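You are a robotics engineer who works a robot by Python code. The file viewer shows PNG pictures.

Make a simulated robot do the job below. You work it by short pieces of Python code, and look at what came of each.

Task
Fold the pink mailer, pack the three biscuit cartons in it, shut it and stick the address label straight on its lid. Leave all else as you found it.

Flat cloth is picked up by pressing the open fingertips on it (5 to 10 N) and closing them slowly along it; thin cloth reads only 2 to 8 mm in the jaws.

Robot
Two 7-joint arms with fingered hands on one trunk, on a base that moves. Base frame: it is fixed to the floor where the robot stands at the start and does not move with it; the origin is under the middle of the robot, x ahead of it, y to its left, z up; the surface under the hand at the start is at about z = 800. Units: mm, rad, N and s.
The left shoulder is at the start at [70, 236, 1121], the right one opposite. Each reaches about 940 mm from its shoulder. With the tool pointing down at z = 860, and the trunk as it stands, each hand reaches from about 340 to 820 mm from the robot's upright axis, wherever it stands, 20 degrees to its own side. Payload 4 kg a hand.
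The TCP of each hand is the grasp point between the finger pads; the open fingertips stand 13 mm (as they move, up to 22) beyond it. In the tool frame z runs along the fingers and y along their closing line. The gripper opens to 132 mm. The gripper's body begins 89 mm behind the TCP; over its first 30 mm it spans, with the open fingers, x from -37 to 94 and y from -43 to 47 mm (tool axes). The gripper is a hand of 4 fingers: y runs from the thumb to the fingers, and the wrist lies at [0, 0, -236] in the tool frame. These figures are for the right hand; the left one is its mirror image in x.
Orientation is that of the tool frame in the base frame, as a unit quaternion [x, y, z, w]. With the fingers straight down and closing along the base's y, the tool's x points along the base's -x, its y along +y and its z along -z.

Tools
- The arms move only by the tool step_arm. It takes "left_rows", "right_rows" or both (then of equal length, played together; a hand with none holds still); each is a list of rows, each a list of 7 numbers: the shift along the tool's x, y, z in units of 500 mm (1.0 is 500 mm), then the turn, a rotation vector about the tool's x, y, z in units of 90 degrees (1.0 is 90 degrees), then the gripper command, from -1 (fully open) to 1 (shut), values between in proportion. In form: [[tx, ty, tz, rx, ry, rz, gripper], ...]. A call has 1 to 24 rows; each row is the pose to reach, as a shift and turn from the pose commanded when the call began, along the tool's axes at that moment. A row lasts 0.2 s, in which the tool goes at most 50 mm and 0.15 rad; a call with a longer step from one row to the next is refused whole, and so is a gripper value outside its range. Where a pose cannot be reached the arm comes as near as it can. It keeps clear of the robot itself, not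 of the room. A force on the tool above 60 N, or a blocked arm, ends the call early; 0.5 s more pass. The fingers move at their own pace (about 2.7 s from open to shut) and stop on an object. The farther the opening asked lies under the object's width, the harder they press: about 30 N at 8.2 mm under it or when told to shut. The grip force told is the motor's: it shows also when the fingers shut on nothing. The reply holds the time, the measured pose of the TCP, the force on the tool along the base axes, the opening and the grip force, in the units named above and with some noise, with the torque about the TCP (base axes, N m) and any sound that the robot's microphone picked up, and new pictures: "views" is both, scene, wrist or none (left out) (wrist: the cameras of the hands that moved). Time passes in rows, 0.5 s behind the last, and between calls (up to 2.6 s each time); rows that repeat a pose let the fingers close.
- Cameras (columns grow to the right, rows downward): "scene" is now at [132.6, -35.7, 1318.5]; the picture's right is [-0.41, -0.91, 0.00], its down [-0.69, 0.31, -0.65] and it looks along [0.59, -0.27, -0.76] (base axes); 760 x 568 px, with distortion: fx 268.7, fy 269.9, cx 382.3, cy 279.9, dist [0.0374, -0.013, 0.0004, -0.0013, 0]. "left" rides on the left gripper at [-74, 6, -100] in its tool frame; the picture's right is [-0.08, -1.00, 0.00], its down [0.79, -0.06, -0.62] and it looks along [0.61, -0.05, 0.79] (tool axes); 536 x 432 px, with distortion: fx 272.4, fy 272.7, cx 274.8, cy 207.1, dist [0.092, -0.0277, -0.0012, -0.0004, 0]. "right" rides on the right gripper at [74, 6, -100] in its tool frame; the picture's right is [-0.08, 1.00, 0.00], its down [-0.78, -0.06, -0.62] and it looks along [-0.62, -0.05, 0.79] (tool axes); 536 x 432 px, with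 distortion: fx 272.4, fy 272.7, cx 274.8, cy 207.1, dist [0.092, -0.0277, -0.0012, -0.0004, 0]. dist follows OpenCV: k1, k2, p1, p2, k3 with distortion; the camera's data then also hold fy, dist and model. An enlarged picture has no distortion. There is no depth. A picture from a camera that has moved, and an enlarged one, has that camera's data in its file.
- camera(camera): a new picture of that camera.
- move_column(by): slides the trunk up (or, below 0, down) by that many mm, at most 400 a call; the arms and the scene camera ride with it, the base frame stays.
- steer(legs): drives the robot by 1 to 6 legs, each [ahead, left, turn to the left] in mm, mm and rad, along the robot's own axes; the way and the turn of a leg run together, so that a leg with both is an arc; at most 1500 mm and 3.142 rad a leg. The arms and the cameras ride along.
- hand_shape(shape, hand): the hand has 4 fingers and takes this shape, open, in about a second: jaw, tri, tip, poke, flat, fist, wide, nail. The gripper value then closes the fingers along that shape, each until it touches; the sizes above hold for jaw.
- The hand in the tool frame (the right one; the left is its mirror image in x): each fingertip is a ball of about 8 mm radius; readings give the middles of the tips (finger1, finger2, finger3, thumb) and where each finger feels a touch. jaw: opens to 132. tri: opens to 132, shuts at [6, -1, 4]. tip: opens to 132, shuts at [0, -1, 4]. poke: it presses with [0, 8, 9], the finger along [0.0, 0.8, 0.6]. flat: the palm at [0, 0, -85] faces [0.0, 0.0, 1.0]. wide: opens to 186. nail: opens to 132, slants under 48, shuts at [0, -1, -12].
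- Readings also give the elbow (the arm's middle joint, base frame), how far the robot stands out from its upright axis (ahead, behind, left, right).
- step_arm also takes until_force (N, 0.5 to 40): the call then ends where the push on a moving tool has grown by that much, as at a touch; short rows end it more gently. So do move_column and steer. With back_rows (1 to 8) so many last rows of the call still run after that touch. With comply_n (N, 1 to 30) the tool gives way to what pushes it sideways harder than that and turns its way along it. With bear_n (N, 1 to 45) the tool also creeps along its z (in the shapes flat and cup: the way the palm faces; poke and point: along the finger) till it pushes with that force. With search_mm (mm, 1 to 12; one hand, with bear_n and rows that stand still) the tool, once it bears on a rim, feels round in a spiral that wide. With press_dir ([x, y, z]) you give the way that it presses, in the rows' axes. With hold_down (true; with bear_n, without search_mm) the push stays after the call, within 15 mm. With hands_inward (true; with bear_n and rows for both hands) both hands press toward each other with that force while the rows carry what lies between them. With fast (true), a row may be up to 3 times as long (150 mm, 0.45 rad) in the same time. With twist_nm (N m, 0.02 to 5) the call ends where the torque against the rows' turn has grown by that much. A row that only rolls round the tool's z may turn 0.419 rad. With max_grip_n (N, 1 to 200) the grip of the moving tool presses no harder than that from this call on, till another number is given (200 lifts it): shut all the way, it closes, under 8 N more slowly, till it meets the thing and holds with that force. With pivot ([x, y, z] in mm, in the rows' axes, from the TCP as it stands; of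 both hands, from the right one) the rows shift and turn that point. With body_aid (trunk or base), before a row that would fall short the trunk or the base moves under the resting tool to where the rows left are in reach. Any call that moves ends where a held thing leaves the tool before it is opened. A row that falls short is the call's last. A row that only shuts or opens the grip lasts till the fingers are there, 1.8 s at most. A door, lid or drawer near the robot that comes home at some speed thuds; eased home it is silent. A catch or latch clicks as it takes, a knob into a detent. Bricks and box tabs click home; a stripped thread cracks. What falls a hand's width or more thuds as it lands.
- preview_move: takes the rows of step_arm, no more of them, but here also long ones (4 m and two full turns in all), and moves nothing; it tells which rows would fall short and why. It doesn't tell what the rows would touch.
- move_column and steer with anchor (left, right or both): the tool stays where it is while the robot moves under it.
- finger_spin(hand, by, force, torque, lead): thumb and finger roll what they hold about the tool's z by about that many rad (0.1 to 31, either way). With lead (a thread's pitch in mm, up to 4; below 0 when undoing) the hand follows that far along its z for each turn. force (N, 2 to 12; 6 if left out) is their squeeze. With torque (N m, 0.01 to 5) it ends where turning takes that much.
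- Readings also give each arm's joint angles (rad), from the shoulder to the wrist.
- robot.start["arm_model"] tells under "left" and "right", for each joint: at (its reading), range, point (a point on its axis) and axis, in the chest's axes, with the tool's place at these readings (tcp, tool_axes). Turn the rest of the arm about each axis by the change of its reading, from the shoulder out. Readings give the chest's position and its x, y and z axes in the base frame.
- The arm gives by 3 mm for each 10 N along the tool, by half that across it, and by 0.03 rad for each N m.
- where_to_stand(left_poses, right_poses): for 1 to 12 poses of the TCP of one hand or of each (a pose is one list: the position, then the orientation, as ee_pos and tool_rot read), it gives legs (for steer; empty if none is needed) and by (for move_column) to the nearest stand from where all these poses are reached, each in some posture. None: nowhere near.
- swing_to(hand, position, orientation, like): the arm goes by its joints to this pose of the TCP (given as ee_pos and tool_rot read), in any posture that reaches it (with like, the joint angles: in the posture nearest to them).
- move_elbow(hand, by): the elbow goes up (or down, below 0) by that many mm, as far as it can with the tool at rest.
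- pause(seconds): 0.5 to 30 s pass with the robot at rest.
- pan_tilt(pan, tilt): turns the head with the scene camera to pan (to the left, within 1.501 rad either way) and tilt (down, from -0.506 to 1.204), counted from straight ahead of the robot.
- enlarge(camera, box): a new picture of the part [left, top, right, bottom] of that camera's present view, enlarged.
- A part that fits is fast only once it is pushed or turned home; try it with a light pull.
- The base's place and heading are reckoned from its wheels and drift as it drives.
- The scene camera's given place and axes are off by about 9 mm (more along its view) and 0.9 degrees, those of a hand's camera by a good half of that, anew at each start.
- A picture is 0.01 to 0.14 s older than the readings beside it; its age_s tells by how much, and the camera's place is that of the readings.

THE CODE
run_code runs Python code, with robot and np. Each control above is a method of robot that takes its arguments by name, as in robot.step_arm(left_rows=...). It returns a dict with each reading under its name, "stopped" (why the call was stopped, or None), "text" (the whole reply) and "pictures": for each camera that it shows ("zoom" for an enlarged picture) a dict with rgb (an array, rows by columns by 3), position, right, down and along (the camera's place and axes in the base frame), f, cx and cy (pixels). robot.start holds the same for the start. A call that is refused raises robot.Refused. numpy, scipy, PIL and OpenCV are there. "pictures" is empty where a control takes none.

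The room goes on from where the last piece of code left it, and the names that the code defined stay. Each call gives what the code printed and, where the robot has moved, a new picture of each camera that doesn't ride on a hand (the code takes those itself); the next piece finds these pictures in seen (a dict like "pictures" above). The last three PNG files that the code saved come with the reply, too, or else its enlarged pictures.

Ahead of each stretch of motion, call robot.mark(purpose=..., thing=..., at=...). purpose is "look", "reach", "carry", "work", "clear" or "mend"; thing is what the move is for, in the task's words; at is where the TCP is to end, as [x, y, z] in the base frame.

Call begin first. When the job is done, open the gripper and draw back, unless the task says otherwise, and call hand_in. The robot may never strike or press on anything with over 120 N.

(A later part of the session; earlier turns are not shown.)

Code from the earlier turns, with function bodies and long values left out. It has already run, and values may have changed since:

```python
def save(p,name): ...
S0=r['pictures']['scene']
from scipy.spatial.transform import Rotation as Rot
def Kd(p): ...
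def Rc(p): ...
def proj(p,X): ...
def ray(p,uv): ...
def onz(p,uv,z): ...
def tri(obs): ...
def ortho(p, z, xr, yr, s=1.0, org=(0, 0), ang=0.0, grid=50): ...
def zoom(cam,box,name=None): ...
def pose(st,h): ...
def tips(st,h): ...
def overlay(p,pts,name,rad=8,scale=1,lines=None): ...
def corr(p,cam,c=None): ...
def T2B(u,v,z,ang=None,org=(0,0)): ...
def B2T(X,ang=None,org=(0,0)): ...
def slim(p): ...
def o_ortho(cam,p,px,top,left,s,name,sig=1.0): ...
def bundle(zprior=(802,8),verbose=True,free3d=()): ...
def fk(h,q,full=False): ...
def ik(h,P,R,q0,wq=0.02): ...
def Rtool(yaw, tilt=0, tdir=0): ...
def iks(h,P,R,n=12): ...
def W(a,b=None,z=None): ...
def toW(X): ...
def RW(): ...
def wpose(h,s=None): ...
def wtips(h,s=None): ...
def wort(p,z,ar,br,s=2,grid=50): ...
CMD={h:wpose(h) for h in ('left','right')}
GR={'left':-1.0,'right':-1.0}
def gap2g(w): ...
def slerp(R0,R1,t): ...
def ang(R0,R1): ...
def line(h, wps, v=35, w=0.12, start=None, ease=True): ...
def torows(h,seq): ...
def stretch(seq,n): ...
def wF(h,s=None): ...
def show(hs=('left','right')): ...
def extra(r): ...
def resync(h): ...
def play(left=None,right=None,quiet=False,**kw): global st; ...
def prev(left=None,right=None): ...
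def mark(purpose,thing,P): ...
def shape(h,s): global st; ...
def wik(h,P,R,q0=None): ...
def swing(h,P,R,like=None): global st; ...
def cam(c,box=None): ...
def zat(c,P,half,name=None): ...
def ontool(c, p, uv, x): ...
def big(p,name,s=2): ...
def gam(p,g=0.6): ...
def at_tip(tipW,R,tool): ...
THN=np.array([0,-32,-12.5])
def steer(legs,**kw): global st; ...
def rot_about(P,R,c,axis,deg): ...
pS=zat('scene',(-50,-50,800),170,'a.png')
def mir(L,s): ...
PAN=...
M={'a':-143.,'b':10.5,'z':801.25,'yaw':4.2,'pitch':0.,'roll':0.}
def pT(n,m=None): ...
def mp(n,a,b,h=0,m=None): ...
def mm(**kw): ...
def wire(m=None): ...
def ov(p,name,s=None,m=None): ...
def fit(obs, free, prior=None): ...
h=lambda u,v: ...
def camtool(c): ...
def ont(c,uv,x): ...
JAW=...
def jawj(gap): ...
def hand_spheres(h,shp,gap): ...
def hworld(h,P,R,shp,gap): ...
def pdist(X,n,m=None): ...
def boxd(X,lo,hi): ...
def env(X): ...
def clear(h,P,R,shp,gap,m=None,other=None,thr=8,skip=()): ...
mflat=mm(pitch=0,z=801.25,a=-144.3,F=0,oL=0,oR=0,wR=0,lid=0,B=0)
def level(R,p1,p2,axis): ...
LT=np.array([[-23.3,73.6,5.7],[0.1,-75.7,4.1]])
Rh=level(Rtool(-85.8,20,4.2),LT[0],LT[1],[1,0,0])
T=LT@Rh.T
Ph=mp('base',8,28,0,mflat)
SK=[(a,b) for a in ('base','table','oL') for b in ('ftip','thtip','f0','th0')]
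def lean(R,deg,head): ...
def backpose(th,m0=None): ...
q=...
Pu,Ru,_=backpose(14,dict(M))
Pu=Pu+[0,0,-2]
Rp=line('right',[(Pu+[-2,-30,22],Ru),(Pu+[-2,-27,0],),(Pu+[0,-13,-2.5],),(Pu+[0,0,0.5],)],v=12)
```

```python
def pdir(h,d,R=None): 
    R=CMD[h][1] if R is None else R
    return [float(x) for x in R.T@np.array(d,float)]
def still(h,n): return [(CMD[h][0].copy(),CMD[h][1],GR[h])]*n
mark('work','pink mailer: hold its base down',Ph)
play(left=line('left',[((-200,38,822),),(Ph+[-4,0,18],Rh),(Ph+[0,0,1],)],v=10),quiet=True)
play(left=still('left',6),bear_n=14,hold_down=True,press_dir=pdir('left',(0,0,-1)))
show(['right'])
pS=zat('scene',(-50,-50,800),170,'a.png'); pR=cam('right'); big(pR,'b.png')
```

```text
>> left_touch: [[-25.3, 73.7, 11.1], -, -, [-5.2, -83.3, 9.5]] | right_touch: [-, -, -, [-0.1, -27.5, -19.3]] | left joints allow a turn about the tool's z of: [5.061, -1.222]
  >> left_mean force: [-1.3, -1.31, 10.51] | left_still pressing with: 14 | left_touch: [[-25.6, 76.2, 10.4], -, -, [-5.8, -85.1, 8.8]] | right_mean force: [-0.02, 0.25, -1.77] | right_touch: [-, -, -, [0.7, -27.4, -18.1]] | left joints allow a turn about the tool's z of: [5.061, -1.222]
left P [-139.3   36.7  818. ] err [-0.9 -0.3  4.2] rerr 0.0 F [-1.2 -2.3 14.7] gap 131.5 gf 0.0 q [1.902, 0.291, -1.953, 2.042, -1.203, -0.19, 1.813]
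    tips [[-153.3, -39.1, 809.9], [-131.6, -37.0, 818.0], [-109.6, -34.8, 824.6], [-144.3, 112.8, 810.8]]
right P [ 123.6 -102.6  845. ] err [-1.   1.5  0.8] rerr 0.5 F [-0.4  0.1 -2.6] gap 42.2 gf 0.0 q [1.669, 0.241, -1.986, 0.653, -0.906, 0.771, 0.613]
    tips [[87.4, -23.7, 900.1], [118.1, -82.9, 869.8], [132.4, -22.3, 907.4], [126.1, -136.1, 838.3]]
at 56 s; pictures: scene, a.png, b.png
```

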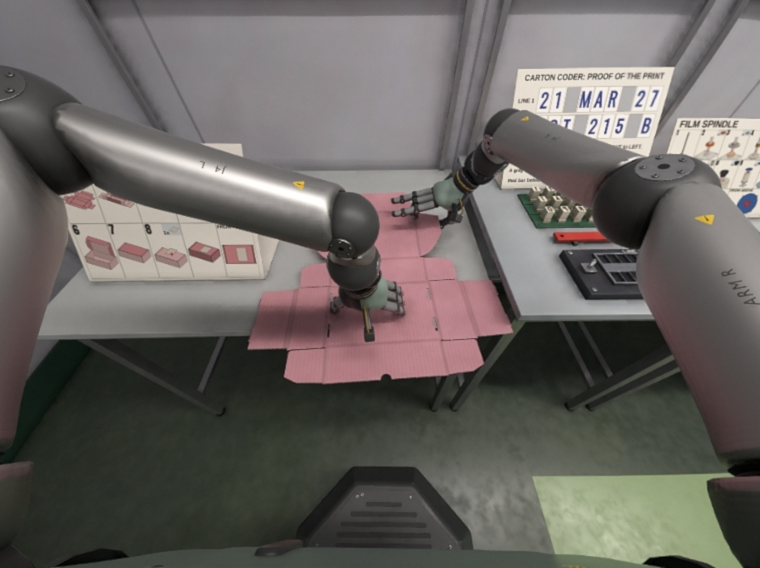

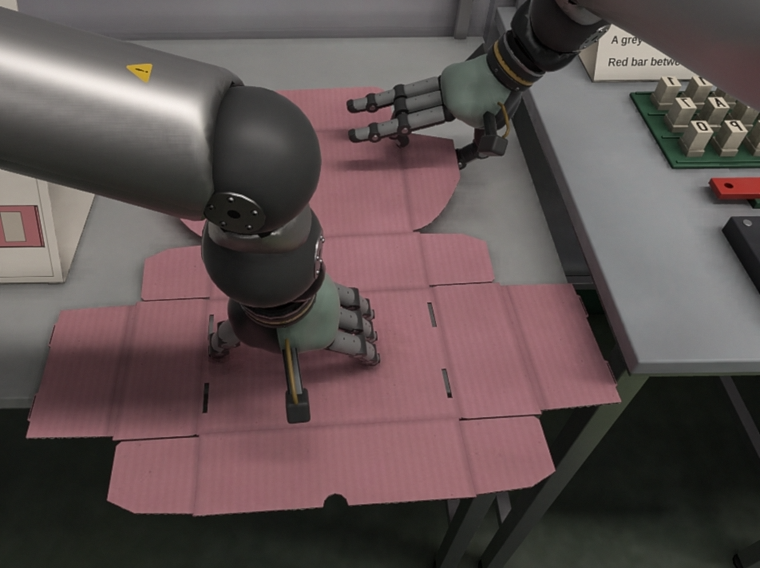

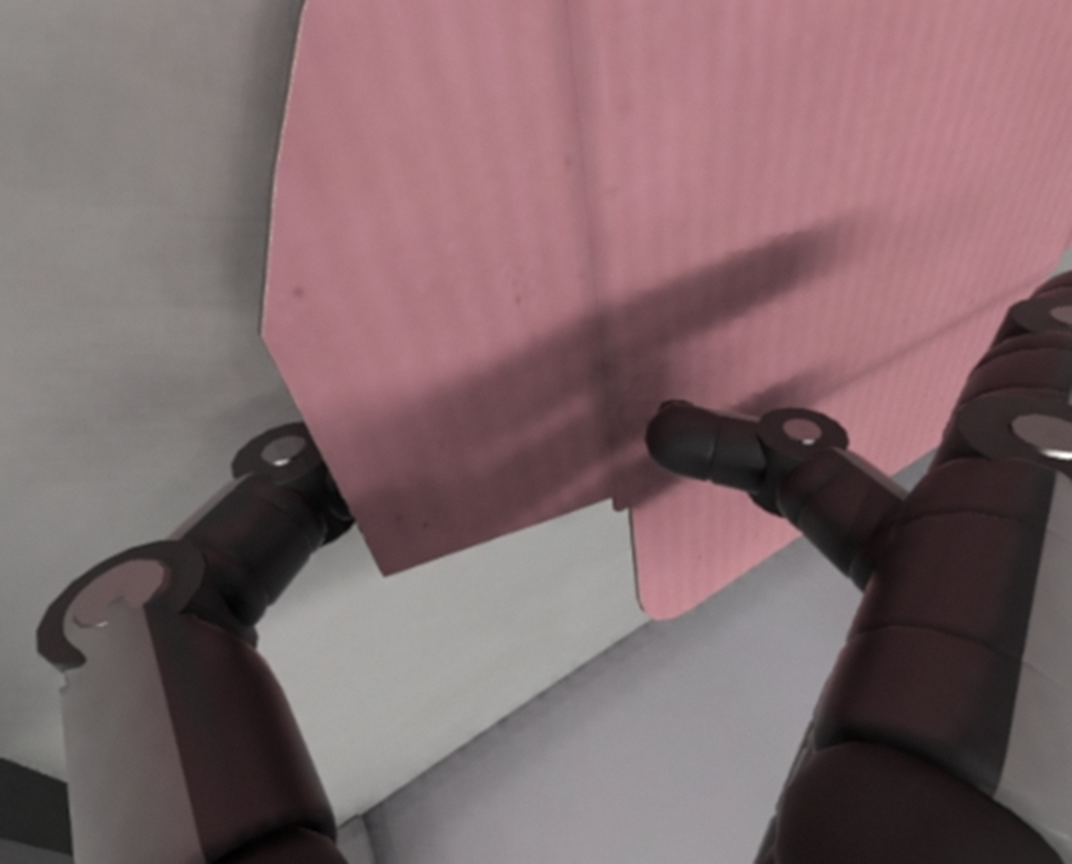

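```python
obs=[(pS,(459,178),'wR',222,-178),(pS,(454,140),'wR',280,-178),(pS,(414,230),'lid',156,-112.5),(pS,(432,314),'base',42,-117),(pS,(447,382),'base',-42,-117),(pS,(206,397),'base',-42,117),(pS,(26,438),'iL',-74,278),(pS,(61,308),'iL',74,278),(pS,(620,403),'iR',-74,-278),(pS,(574,284),'iR',74,-278),
 (pR,h(262,335),'wR',222,-178),(pR,h(385,576),'wR',280,-178),(pR,h(611,498),'wR',302,-112.5)]
M.update(mflat); M['B']=12
fit(obs,['a','b','yaw','B','lid','wR'])
mflat.update(a=M['a'],b=M['b'],yaw=M['yaw'])
def backpose(th,rad=261,bb=-167):
    m=dict(mflat,B=th); c=mp('wR',rad,bb,-9.25,m)
    psi=np.interp(th,[15,45,70,90,115],[88,110,140,160,165]); tau=np.interp(th,[15,45,70,90,115],[32,25,16,14,8])
    R=lean(Rtool(psi+4,tau,psi+4),np.interp(th,[15,50,80],[10,6,0]),0); return at_tip(c,R,THN),R,m
q=None
for th in (14,30,45,60,75,90,100,110):
    P,R,m=backpose(th); q,e,mg,el=wik('right',P,R,q)
    print(th,P,q,round(e,1),round(mg,2),clear('right',P,R,'nail',44,m,('left',Ph,Rh,'jaw',132)))
Rp=[backpose(t)[:2]+(GR['right'],) for t in (16,19,23,28,33,38,43,47,50,50,50)]
prev(right=Rp)
mark('work','pink mailer: back wall',Rp[-1][0])
play(right=Rp); show(['left'])
pS=zat('scene',(-50,-50,850),170,'a.png'); pR=cam('right'); big(pR,'b.png')
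```

```text
{'a': -143.2, 'b': 10.9, 'yaw': 4.2, 'B': 10.4, 'lid': 2.9, 'wR': 5.9}
res mm [ 1.4  0.1 -1.6  0.3 -1.6  0.3 -0.5  0.3 -0.7  1.  -1.1 -0.1  0.2 -0.2  0.6  2.3  0.8 -0.4 -3.2 -0.5 -1.4  1.8 -1.7  1.3 -0.1 -0.1]
14 [ 124.  -102.9  842.5] [ 1.7  0.2 -2.   0.6 -0.9  0.8  0.6] 0.0 0.54 {'wR:th0': 4.4, 'wR:th1': 7.2, 'wR:thtip': 0.0}
30 [ 101.4 -104.6  887.6] [ 1.8  0.2 -2.3  0.6 -0.9  1.   0.6] 0.0 0.31 {'wR:th0': 4.2, 'wR:th1': 7.0, 'wR:thtip': 0.0}
45 [  68.5 -108.5  924.3] [ 1.9  0.1 -2.4  0.7 -0.9  1.1  0.5] 0.0 0.19 {'wR:th0': 4.6, 'wR:thtip': -0.0}
60 [  23.6 -117.   952. ] [ 2.1  0.1 -2.5  0.9 -1.   1.2  0.2] 0.0 0.06 {'wR:th0': 6.2, 'wR:thtip': 0.0}
75 [ -25.8 -128.1  971.1] [ 2.2  0.1 -2.5  1.1 -1.1  1.2 -0.1] 0.0 0.06 {'wR:thtip': 0.0}
90 [ -76.1 -139.8  979.4] [ 2.3  0.2 -2.4  1.3 -1.2  1.1 -0.3] 0.0 0.14 {'wR:thtip': -0.0}
100 [-108.  -143.3  976.8] [ 2.3  0.3 -2.3  1.5 -1.2  0.9 -0.2] 0.0 0.25 {'wR:thtip': -0.0}
110 [-139.  -146.9  968.7] [ 2.3  0.4 -2.2  1.7 -1.2  0.8 -0.1] 0.0 0.3 {'wR:thtip': -0.0}
every row is in reach
right fingertips at the last pose, as now bent (base frame): [[359.0, -442.0, 976.0], [394.0, -503.0, 957.0], [404.0, -434.0, 980.0], [406.0, -560.0, 937.0]]
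  >> left_mean force: [-1.51, 0.79, 14.23] | left_still pressing with: 14 | left_touch: [[-27.1, 78.9, 11.5], -, -, [-6.3, -84.4, 10.0]] | right_mean force: [0.73, -1.58, -1.86] | right_touch: [-, -, -, [4.5, -25.3, -15.4]] | right joints allow a turn about the tool's z of: [3.142, -3.665]
right P [  53.2 -109.2  936.4] err [-1.1  1.7  2. ] rerr 0.2 F [ 0.8 -1.1 -2.7] gap 46.2 gf 0.1 q [1.977, 0.098, -2.414, 0.773, -0.997, 1.169, 0.328]
    tips [[-15.4, -44.6, 977.5], [39.1, -89.2, 957.2], [24.1, -22.0, 980.8], [70.3, -138.8, 936.3]]
left P [-140.4   37.7  819.3] err [-2.   0.8  5.5] rerr 0.1 F [-2.1  0.8 14.9] gap 130.2 gf 0.0 q [1.902, 0.293, -1.953, 2.042, -1.204, -0.188, 1.812]
    tips [[-154.5, -39.6, 812.4], [-132.7, -35.9, 819.1], [-110.6, -33.7, 825.7], [-146.0, 113.3, 812.8]]
at 59 s; pictures: scene, a.png, b.png
```

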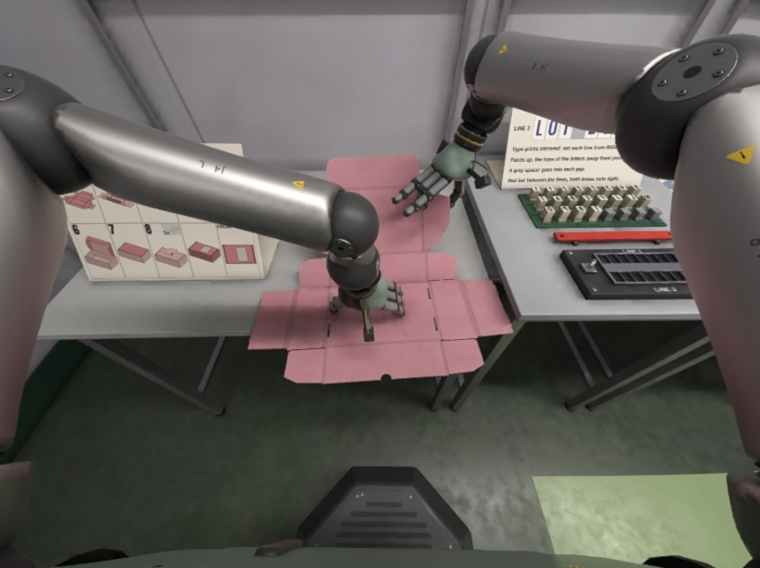

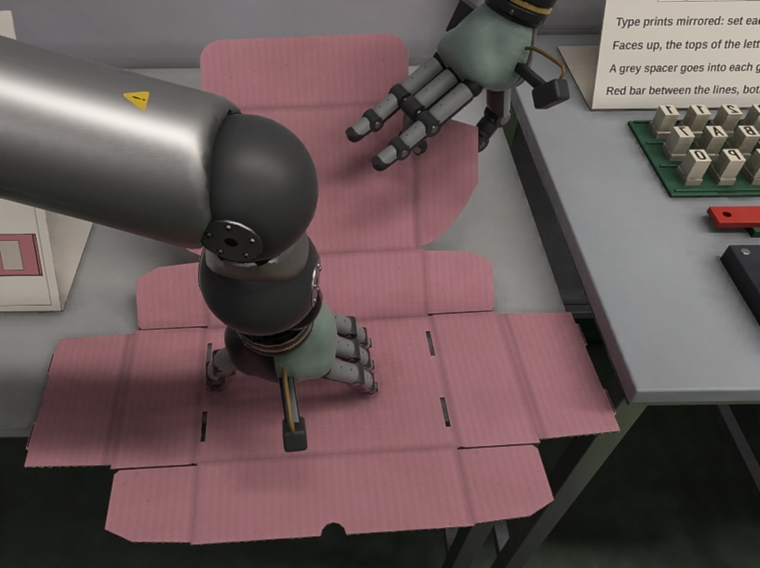

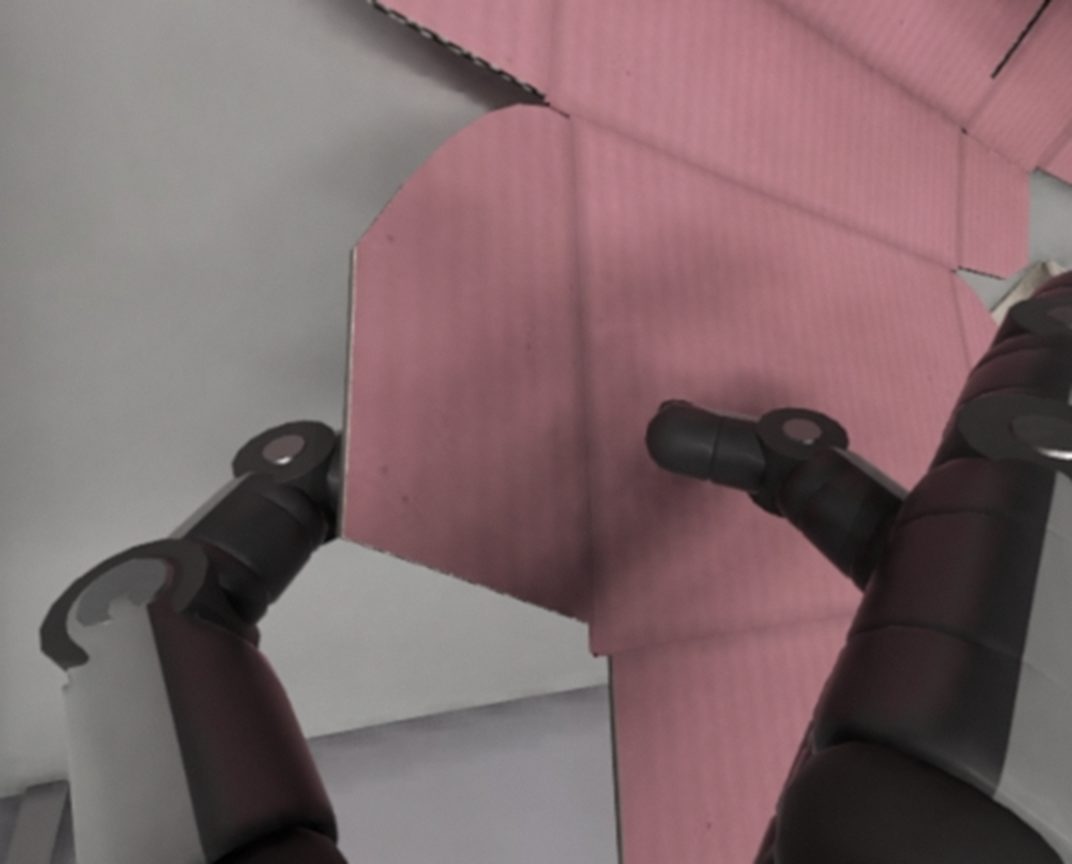

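```python
obs=[(pS,(478,183),'wR',222,-178),(pS,(477,128),'wR',280,-178),(pS,(421,248),'lid',156,-112.5),(pS,(431,343),'base',42,-117),(pS,(445,411),'base',-42,-117),(pS,(204,426),'base',-42,117),(pS,(25,467),'iL',-74,278),(pS,(59,338),'iL',74,278),(pS,(619,432),'iR',-74,-278),(pS,(571,313),'iR',74,-278),(pS,(492,264),'BeR',137,-194.5),(pS,(138,280),'BeL',137,194.5),(pS,(203,107),'lid',309.5,112.5),
 (pR,h(356,247),'wR',222,-178),(pR,h(344,537),'wR',280,-178),(pR,h(589,622),'wR',302,-112.5),(pR,h(568,116),'lid',156,-112.5),(pR,h(957,270),'B',154,120),(pR,h(963,130),'B',80,120)]
M['B']=40
fit(obs,['a','b','yaw','z','pitch','roll','B','lid','wR'])
ov(pS,'a.png'); ov(pR,'b.png')
Rw,tw=pT('wR'); print('thumb in wing',(wtips('right')[3]-tw)@Rw)
```

```text
{'a': -143.2, 'b': 9.9, 'yaw': 4.2, 'z': 801.0, 'pitch': -0.1, 'roll': 0.2, 'B': 40.5, 'lid': 9.2, 'wR': 15.7}
res mm [ 0.7  0.8  1.8 -1.2 -3.8  0.  -0.6  0.7  0.3  1.3 -0.2 -0.4 -0.1 -0.8  1.3  0.5  0.5  0.3 -1.4  0.4 -0.1 -2.5 -1.5 -2.1 -1.9  3.3 -0.1 -0.9 -0.6  1.6 -0.9
  0.7 -0.4  0.3 -0.   0.1 -0.2 -2.5]
thumb in wing [ 263.1 -163.2   -7.9]
at 59 s; pictures: a.png, b.png
```

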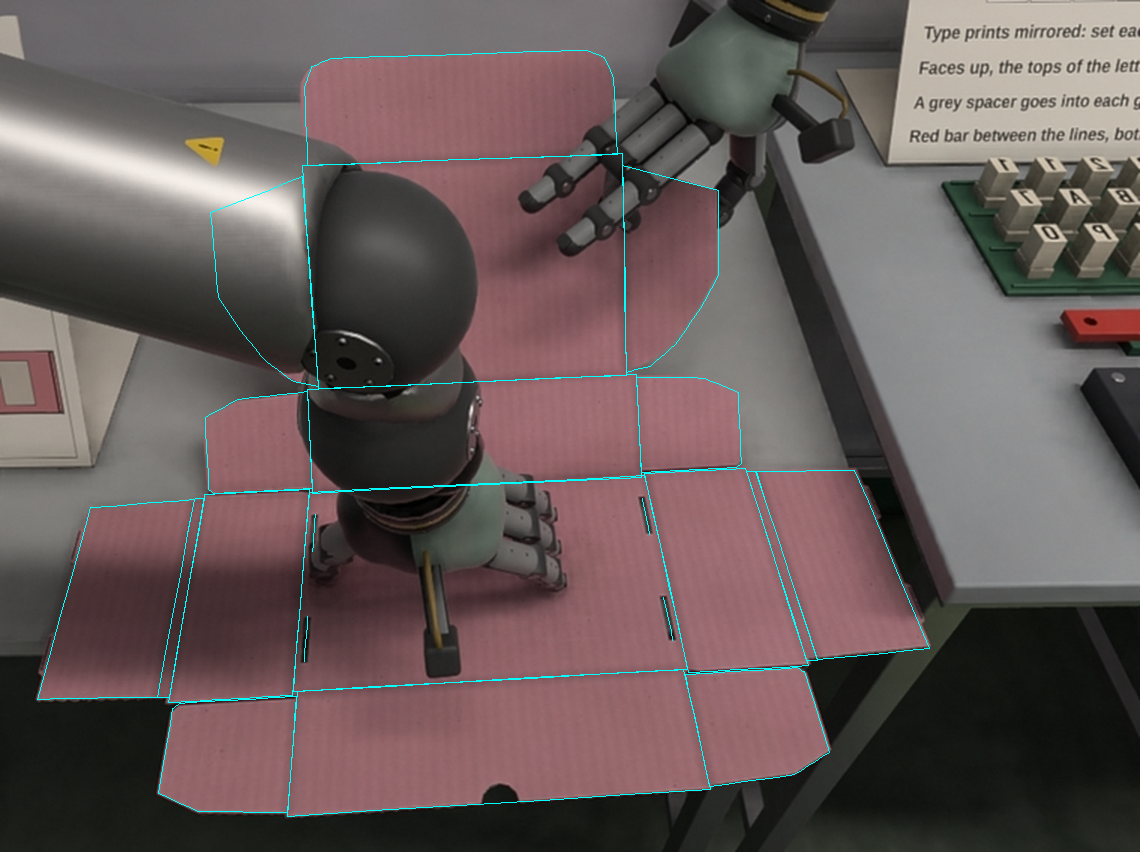

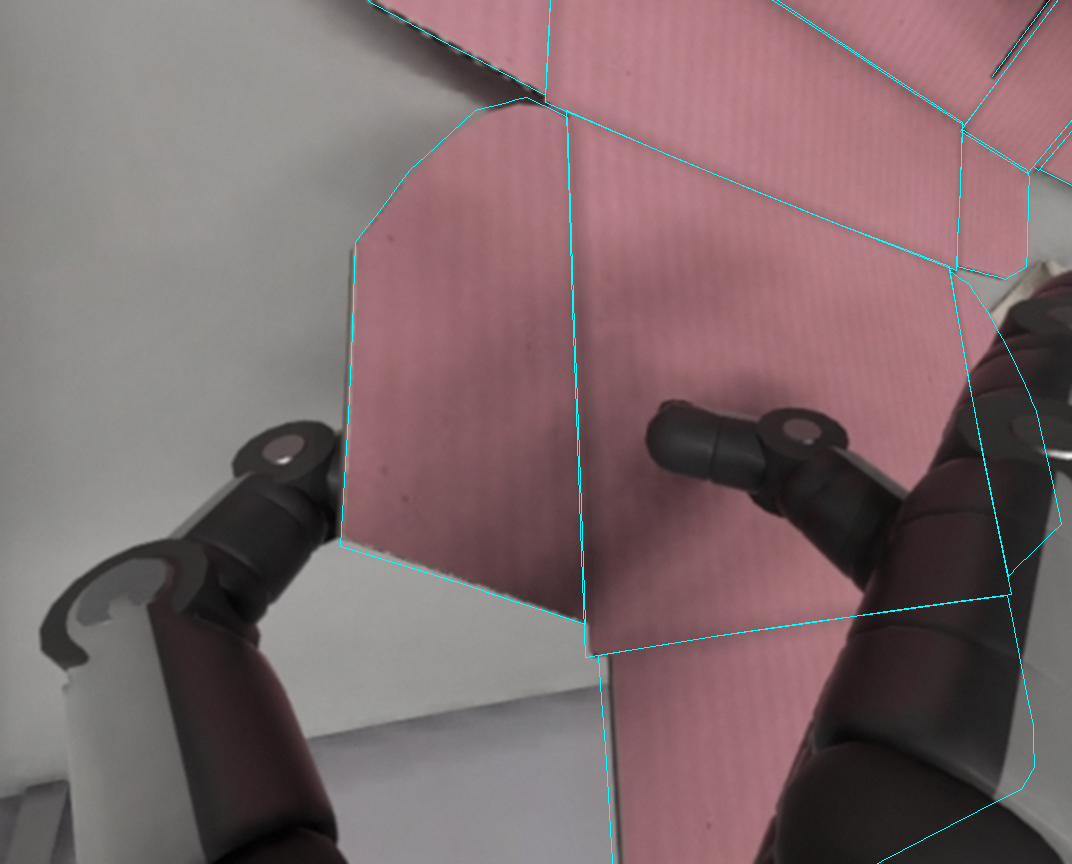

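```python
def backpose(B,lid=10,wing=17,off=0):
    m=dict(mflat,B=B,lid=lid,wR=wing); c=mp('wR',262,-163.5,-8.5-off,m); th=B+lid
    psi=np.interp(th,[15,45,70,90,115],[88,110,135,150,155]); tau=np.interp(th,[15,45,70,90,115],[32,25,16,14,8])
    R=lean(Rtool(psi+4,tau,psi+4),np.interp(th,[15,50,80],[10,6,0]),0); return at_tip(c,R,THN),R,m
q=None; PL,RL=wpose('left')
for B in (41,60,75,90,98,102):
    P,R,m=backpose(B); q,e,mg,el=wik('right',P,R,q)
    print(B,P,q,round(e,1),round(mg,2),clear('right',P,R,'nail',44,m,('left',PL,RL,'jaw',132)),'L',clear('left',PL,RL,'jaw',132,m,thr=15,skip=SK))
Rp=[backpose(t)[:2]+(GR['right'],) for t in (43,47,52,57,62,68,74,80,85,90,94,97,98,98,98)]
prev(right=Rp)
mark('work','pink mailer: back wall',Rp[-1][0])
play(right=Rp); show(['left'])
pS=zat('scene',(-70,-30,900),190,'a.png'); pR=cam('right'); big(pR,'b.png'); pL=cam('left'); big(pL,'c.png')
```

```text
41 [  49.4 -108.1  938.1] [ 2.   0.1 -2.4  0.8 -1.   1.1  0.4] 0.0 0.16 {'wR:th0': 6.5, 'wR:thtip': -0.8} L {}
60 [ -10.4 -119.1  966.3] [ 2.2  0.1 -2.4  1.1 -1.1  1.1  0.1] 0.0 0.12 {'wR:th0': 8.0, 'wR:thtip': -0.8} L {}
75 [ -60.3 -128.1  978.3] [ 2.3  0.2 -2.4  1.3 -1.1  1.1 -0.1] 0.0 0.17 {'wR:thtip': -0.8} L {}
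90 [-109.1 -134.7  976.1] [ 2.3  0.3 -2.3  1.6 -1.2  0.9 -0. ] 0.0 0.29 {'tuck:palm': 5.6, 'wR:thtip': -0.8} L {}
98 [-134.1 -137.5  969.7] [ 2.3  0.4 -2.2  1.7 -1.2  0.8  0. ] 0.0 0.31 {'tuck:idle2': 6.5, 'tuck:palm': 1.9, 'wR:thtip': -0.8} L {'lid:block': 13.1}
102 [-146.3 -138.9  965.2] [ 2.3  0.4 -2.2  1.8 -1.2  0.8  0.1] 0.0 0.31 {'tuck:idle2': 4.6, 'tuck:palm': 1.6, 'wR:thtip': -0.7} L {'lid:block': -0.5, 'tuck:block': 10.8}
every row is in reach
right fingertips at the last pose, as now bent (base frame): [[129.0, -435.0, 996.0], [194.0, -465.0, 986.0], [160.0, -402.0, 995.0], [239.0, -507.0, 976.0]]
  >> left_mean force: [-1.73, 0.28, 13.82] | left_still pressing with: 14 | left_touch: [[-24.3, 73.2, 11.6], -, -, [-3.5, -82.8, 10.0]] | right_mean force: [0.84, -1.32, 0.64] | right_touch: [-, -, -, [5.0, -26.2, -1.4]] | right joints allow a turn about the tool's z of: [2.967, -3.142]
right P [-134.9 -136.9  972. ] err [-0.8  0.6  2.3] rerr 0.4 F [ 1.4 -0.4  0.3] gap 42.2 gf 0.1 q [2.344, 0.398, -2.224, 1.73, -1.15, 0.805, 0.056]
    tips [[-233.2, -121.4, 997.6], [-160.8, -126.6, 987.9], [-215.5, -79.4, 996.9], [-103.9, -149.7, 978.3]]
left P [-140.3   38.3  819.2] err [-1.9  1.4  5.4] rerr 0.4 F [-2.2 -0.1 14.3] gap 132.2 gf 0.0 q [1.901, 0.288, -1.957, 2.039, -1.206, -0.188, 1.812]
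    tips [[-154.3, -37.8, 810.7], [-132.8, -35.3, 818.7], [-110.7, -33.3, 825.3], [-144.7, 112.3, 812.0]]
at 62 s; pictures: scene, a.png, b.png, c.png
```

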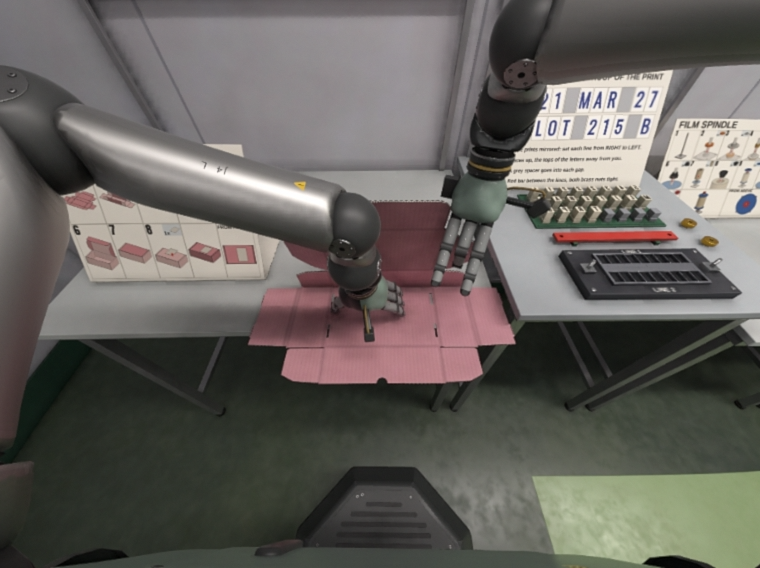

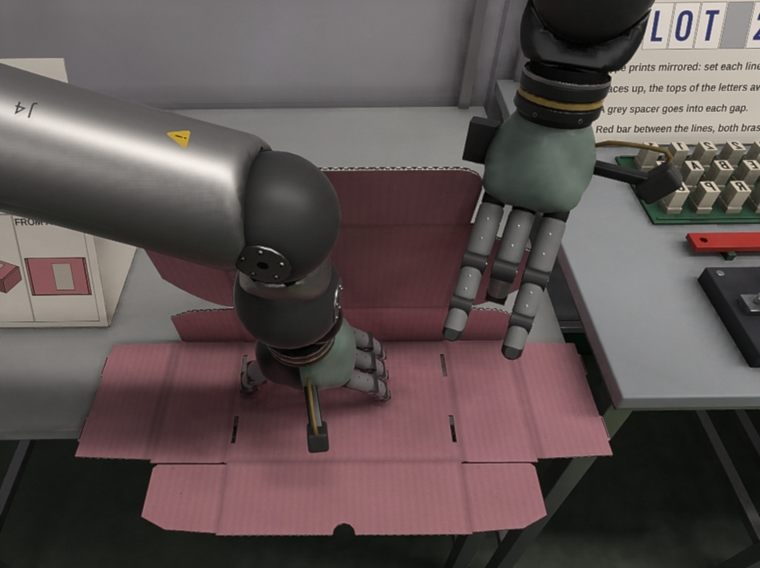

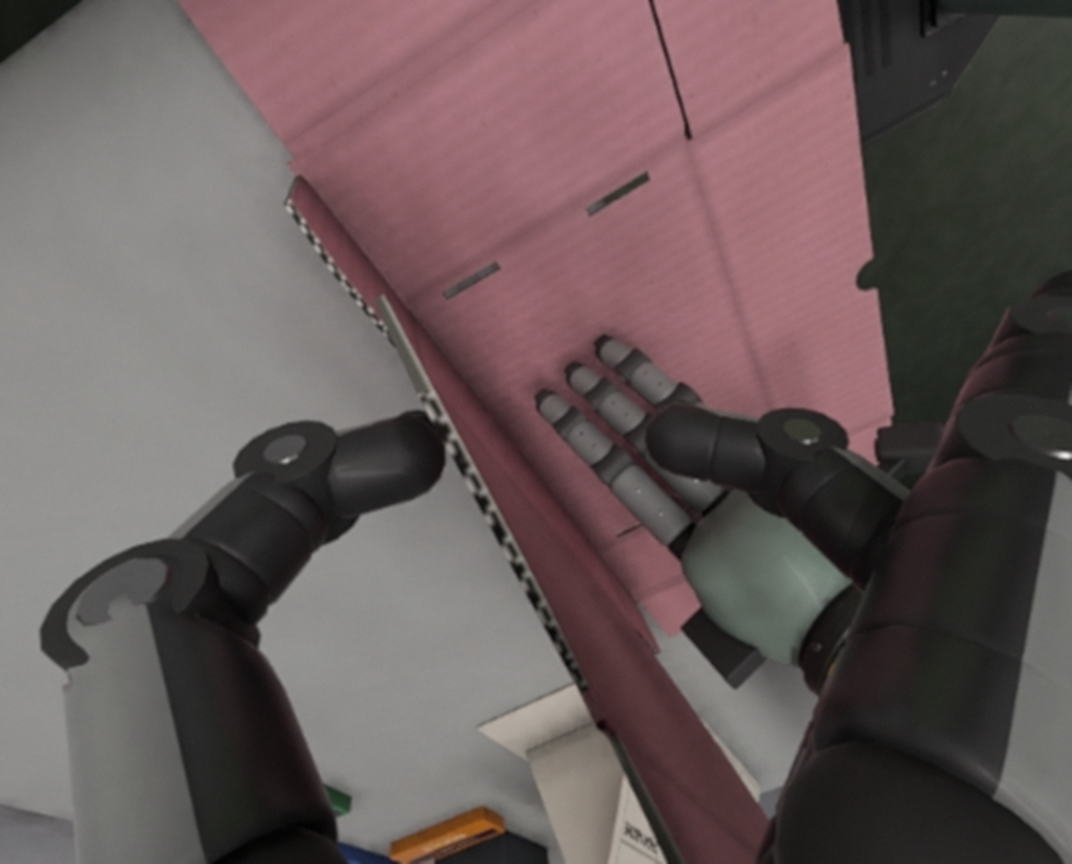

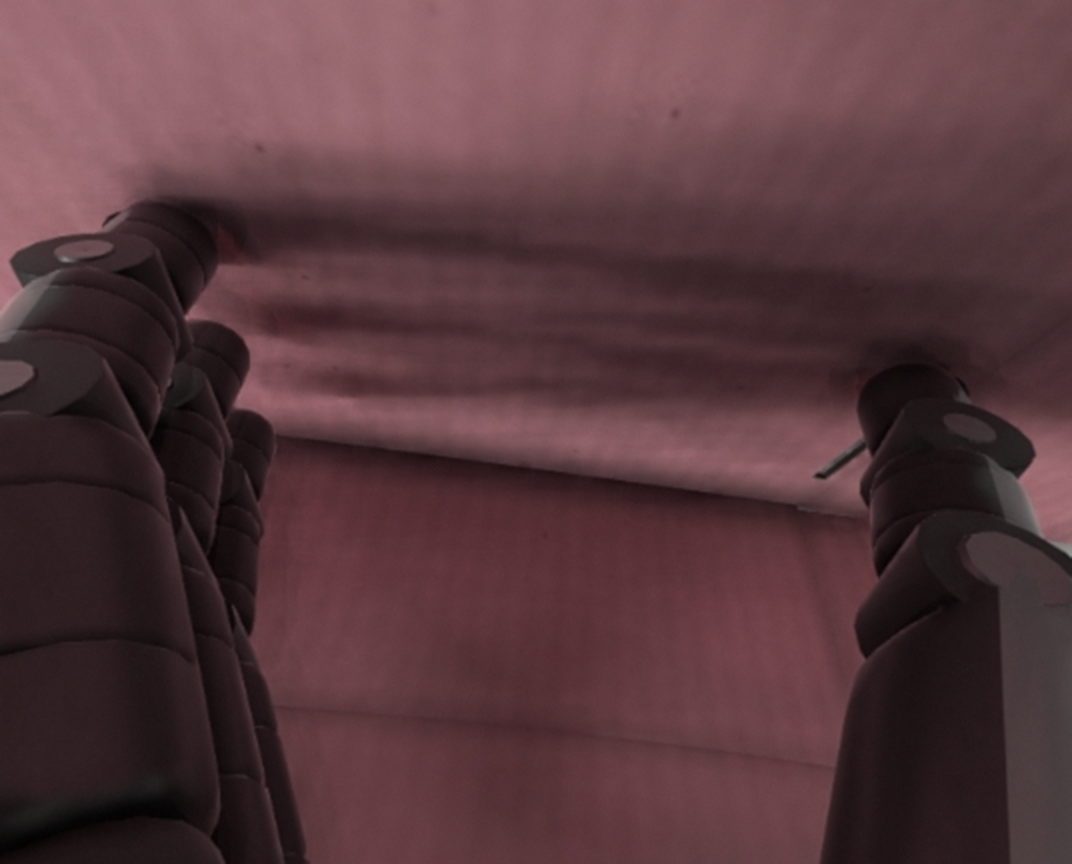

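```python
obs=[(pS,(443,365),'base',42,-117),(pS,(452,428),'base',-42,-117),(pS,(235,429),'base',-42,117),(pS,(76,457),'iL',-74,278),(pS,(111,344),'iL',74,278),(pS,(611,455),'iR',-74,-278),(pS,(575,344),'iR',74,-278),(pS,(171,319),'BeL',137,194.5),(pS,(147,252),'wL',280,178),(pS,(163,281),'wL',222,178),(pS,(460,169),'tuck',379,-88),
 (pR,h(471,281),'base',42,-117),(pR,h(618,194),'base',-42,-117),(pR,h(384,298),'wR',222,-178),(pR,h(432,396),'wR',280,-178),(pR,h(589,690),'wR',302,-112.5),(pR,h(294,202),'BeR',137,-194.5)]
M.update(B=92,yaw=0,pitch=0,roll=0,z=801.25)
fit(obs,['a','b','yaw','B','lid','wR','tuck'])
ov(pS,'a.png'); ov(pR,'b.png')
Rw,tw=pT('wR'); print('thumb in wing',(wtips('right')[3]-tw)@Rw)
```

```text
{'a': -150.4, 'b': 7.5, 'yaw': 0.8, 'B': 100.0, 'lid': 5.4, 'wR': 7.6, 'tuck': -0.5}
res mm [ 1.4 -0.3  1.6  0.1  0.5  0.1  0.5  0.2  4.8  1.2  2.6 -0.2 -0.7 -1.7 -0.1 -0.5 -4.2 -4.1 -0.5 -1.2  2.6 -0.2  0.3  0.8  0.1  1.   0.2  1.   0.9  1.2  4.1
 -0.3  1.4  0.2]
thumb in wing [ 258.6 -156.5  -12.9]
at 62 s; pictures: a.png, b.png
```

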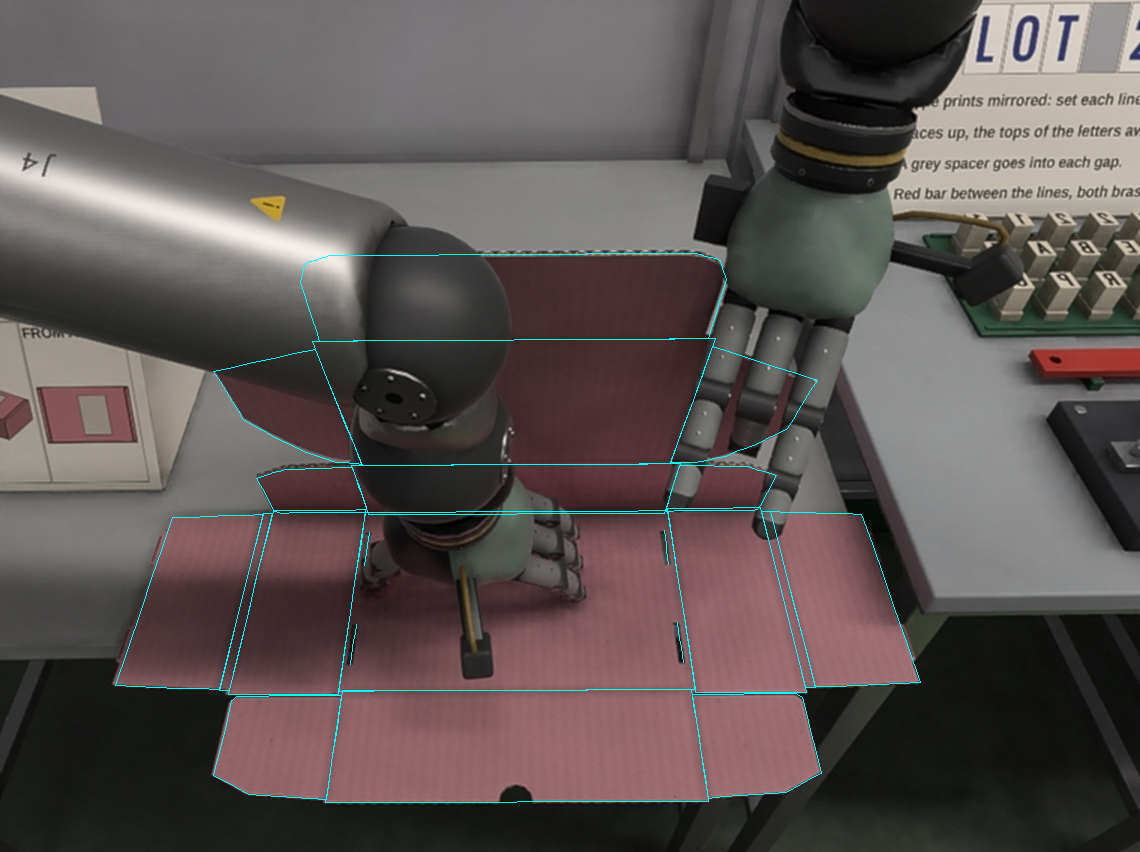

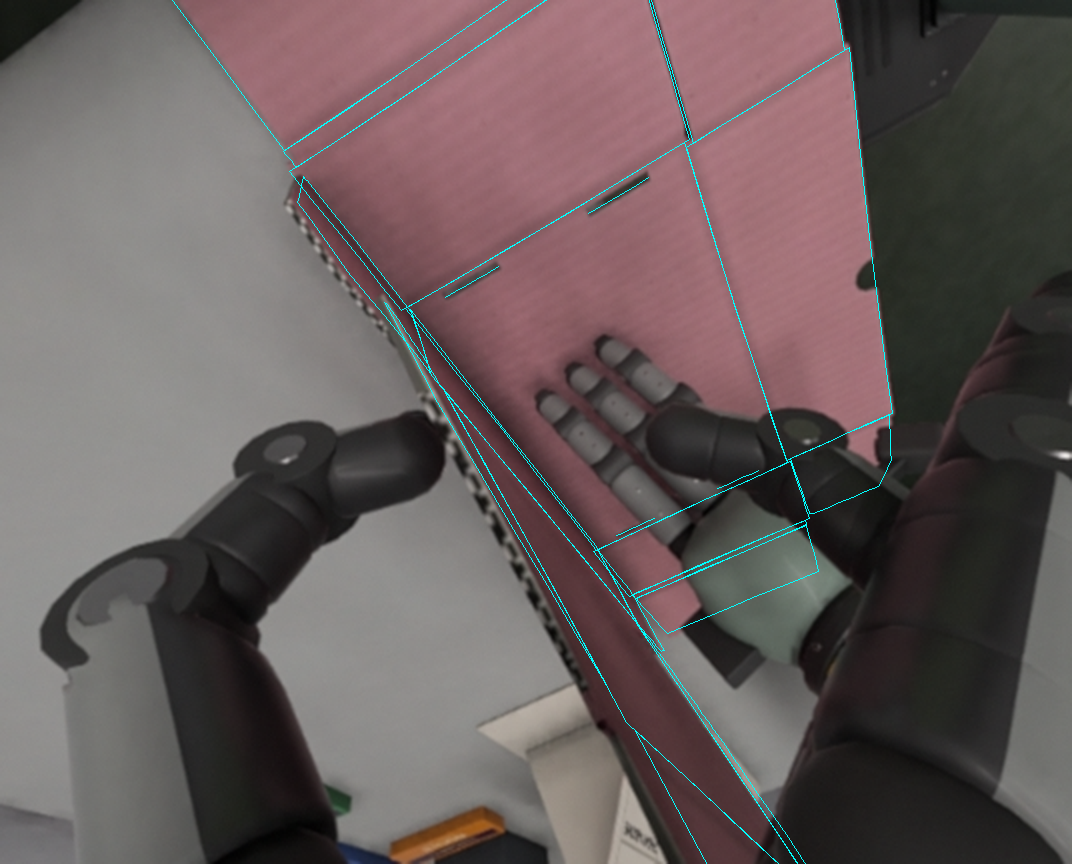

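```python
cB=mp('base',78.5,0); axB=pT('base')[0]@np.array([0,-1.,0])
Pt,Rt=CMD['right'][0].copy(),CMD['right'][1].copy()
Rp=[rot_about(Pt,Rt,cB,axB,-d)+(GR['right'],) for d in (1.5,4,7,10,13,15,15,15)]
mark('work','pink mailer: back wall, let it spring back',Rp[-1][0])
play(right=Rp)
pS=zat('scene',(-70,-30,900),190,'a.png'); pR=cam('right'); big(pR,'b.png')
```

```text
>> left_mean force: [-1.98, -1.82, 13.45] | left_still pressing with: 14 | left_touch: [[-25.9, 76.4, 11.1], -, -, [-6.0, -83.6, 10.2]] | right_mean force: [0.39, -1.43, -0.19] | right_touch: [-, -, -, [6.6, -26.2, -2.0]] | right joints allow a turn about the tool's z of: [3.491, -2.443]
right P [ -91.1 -137.5  981.6] err [-2.7 -0.6  1. ] rerr 0.9 F [ 2.5 -2.5 -0.8] gap 42.2 gf 0.0 q [2.211, 0.002, -2.564, 1.119, -1.443, 1.337, -0.546]
    tips [[-179.9, -121.4, 1030.9], [-112.2, -127.0, 1003.4], [-161.7, -79.7, 1024.3], [-59.7, -150.2, 980.1]]
at 65 s; pictures: scene, a.png, b.png
```

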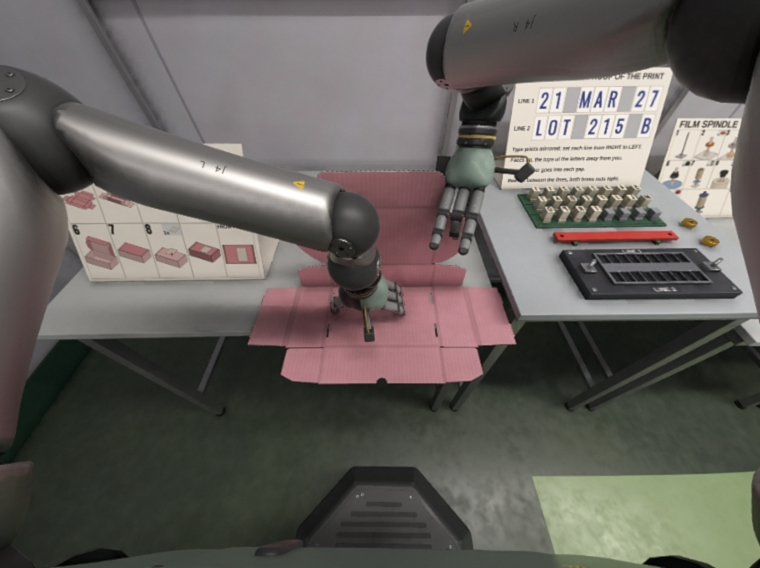

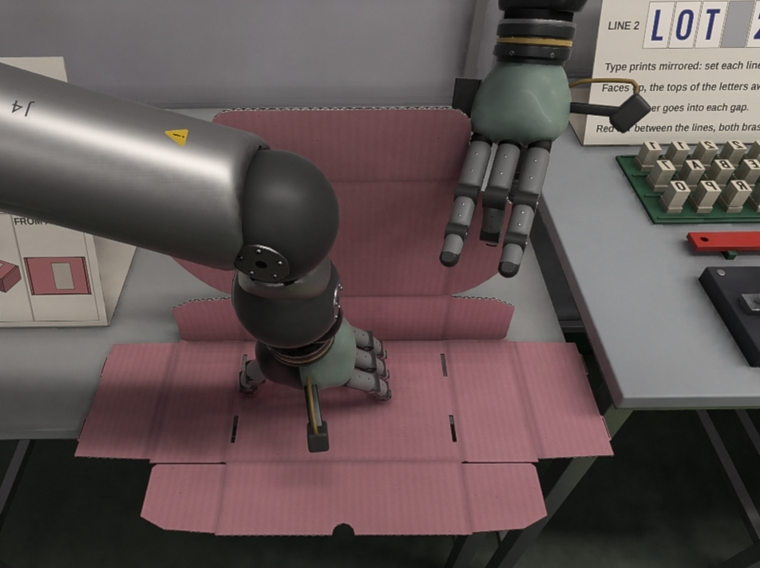

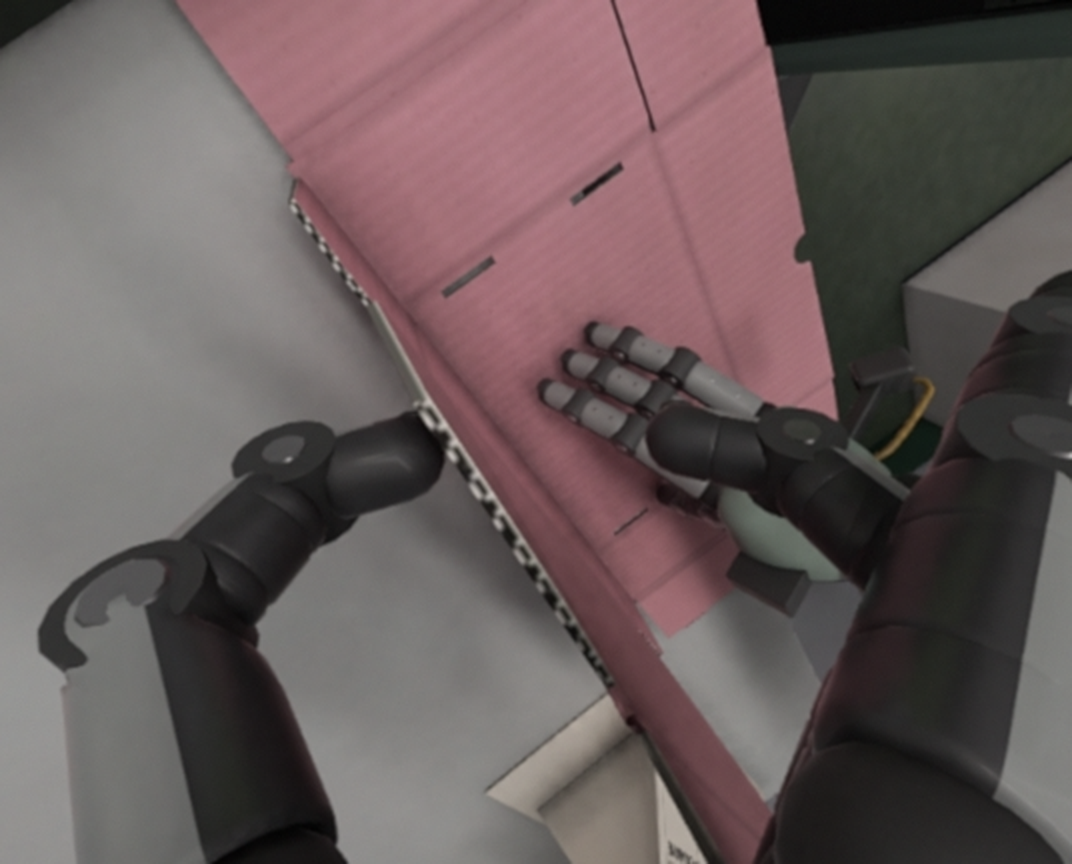

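```python
P0=CMD['right'][0].copy()
R1=Rtool(150,8,150)
c0=wtips('right')[3]
Rp=line('right',[(at_tip(c0+[22,-8,-4],R1,THN),R1),(at_tip(c0+[34,-45,-6],R1,THN),)],v=10)
mark('clear','pink mailer: back wall',Rp[-1][0])
prev(right=Rp)
play(right=Rp+[Rp[-1]]*2)
pS=zat('scene',(-70,-30,900),190,'a.png'); pR=cam('right'); big(pR,'b.png')
```

```text
every row is in reach
right fingertips at the last pose, as now bent (base frame): [[193.0, -489.0, 988.0], [254.0, -528.0, 982.0], [229.0, -461.0, 987.0], [294.0, -575.0, 975.0]]
  >> left_mean force: [-1.55, -1.91, 13.51] | left_still pressing with: 14 | left_touch: [[-25.3, 73.8, 12.4], -, -, [-5.2, -83.5, 10.6]] | right_mean force: [-0.12, -0.19, -0.01] | right joints allow a turn about the tool's z of: [3.142, -2.967]
right P [ -57.2 -177.7  967. ] err [-2.5  0.8  0.8] rerr 1.0 F [ 0.2 -0.5  0.4] gap 42.6 gf 0.1 q [2.241, 0.346, -2.278, 1.412, -1.25, 0.806, -0.106]
    tips [[-153.6, -149.3, 988.7], [-82.1, -163.9, 981.9], [-133.5, -108.7, 991.8], [-28.6, -194.0, 974.5]]
at 68 s; pictures: scene, a.png, b.png
```

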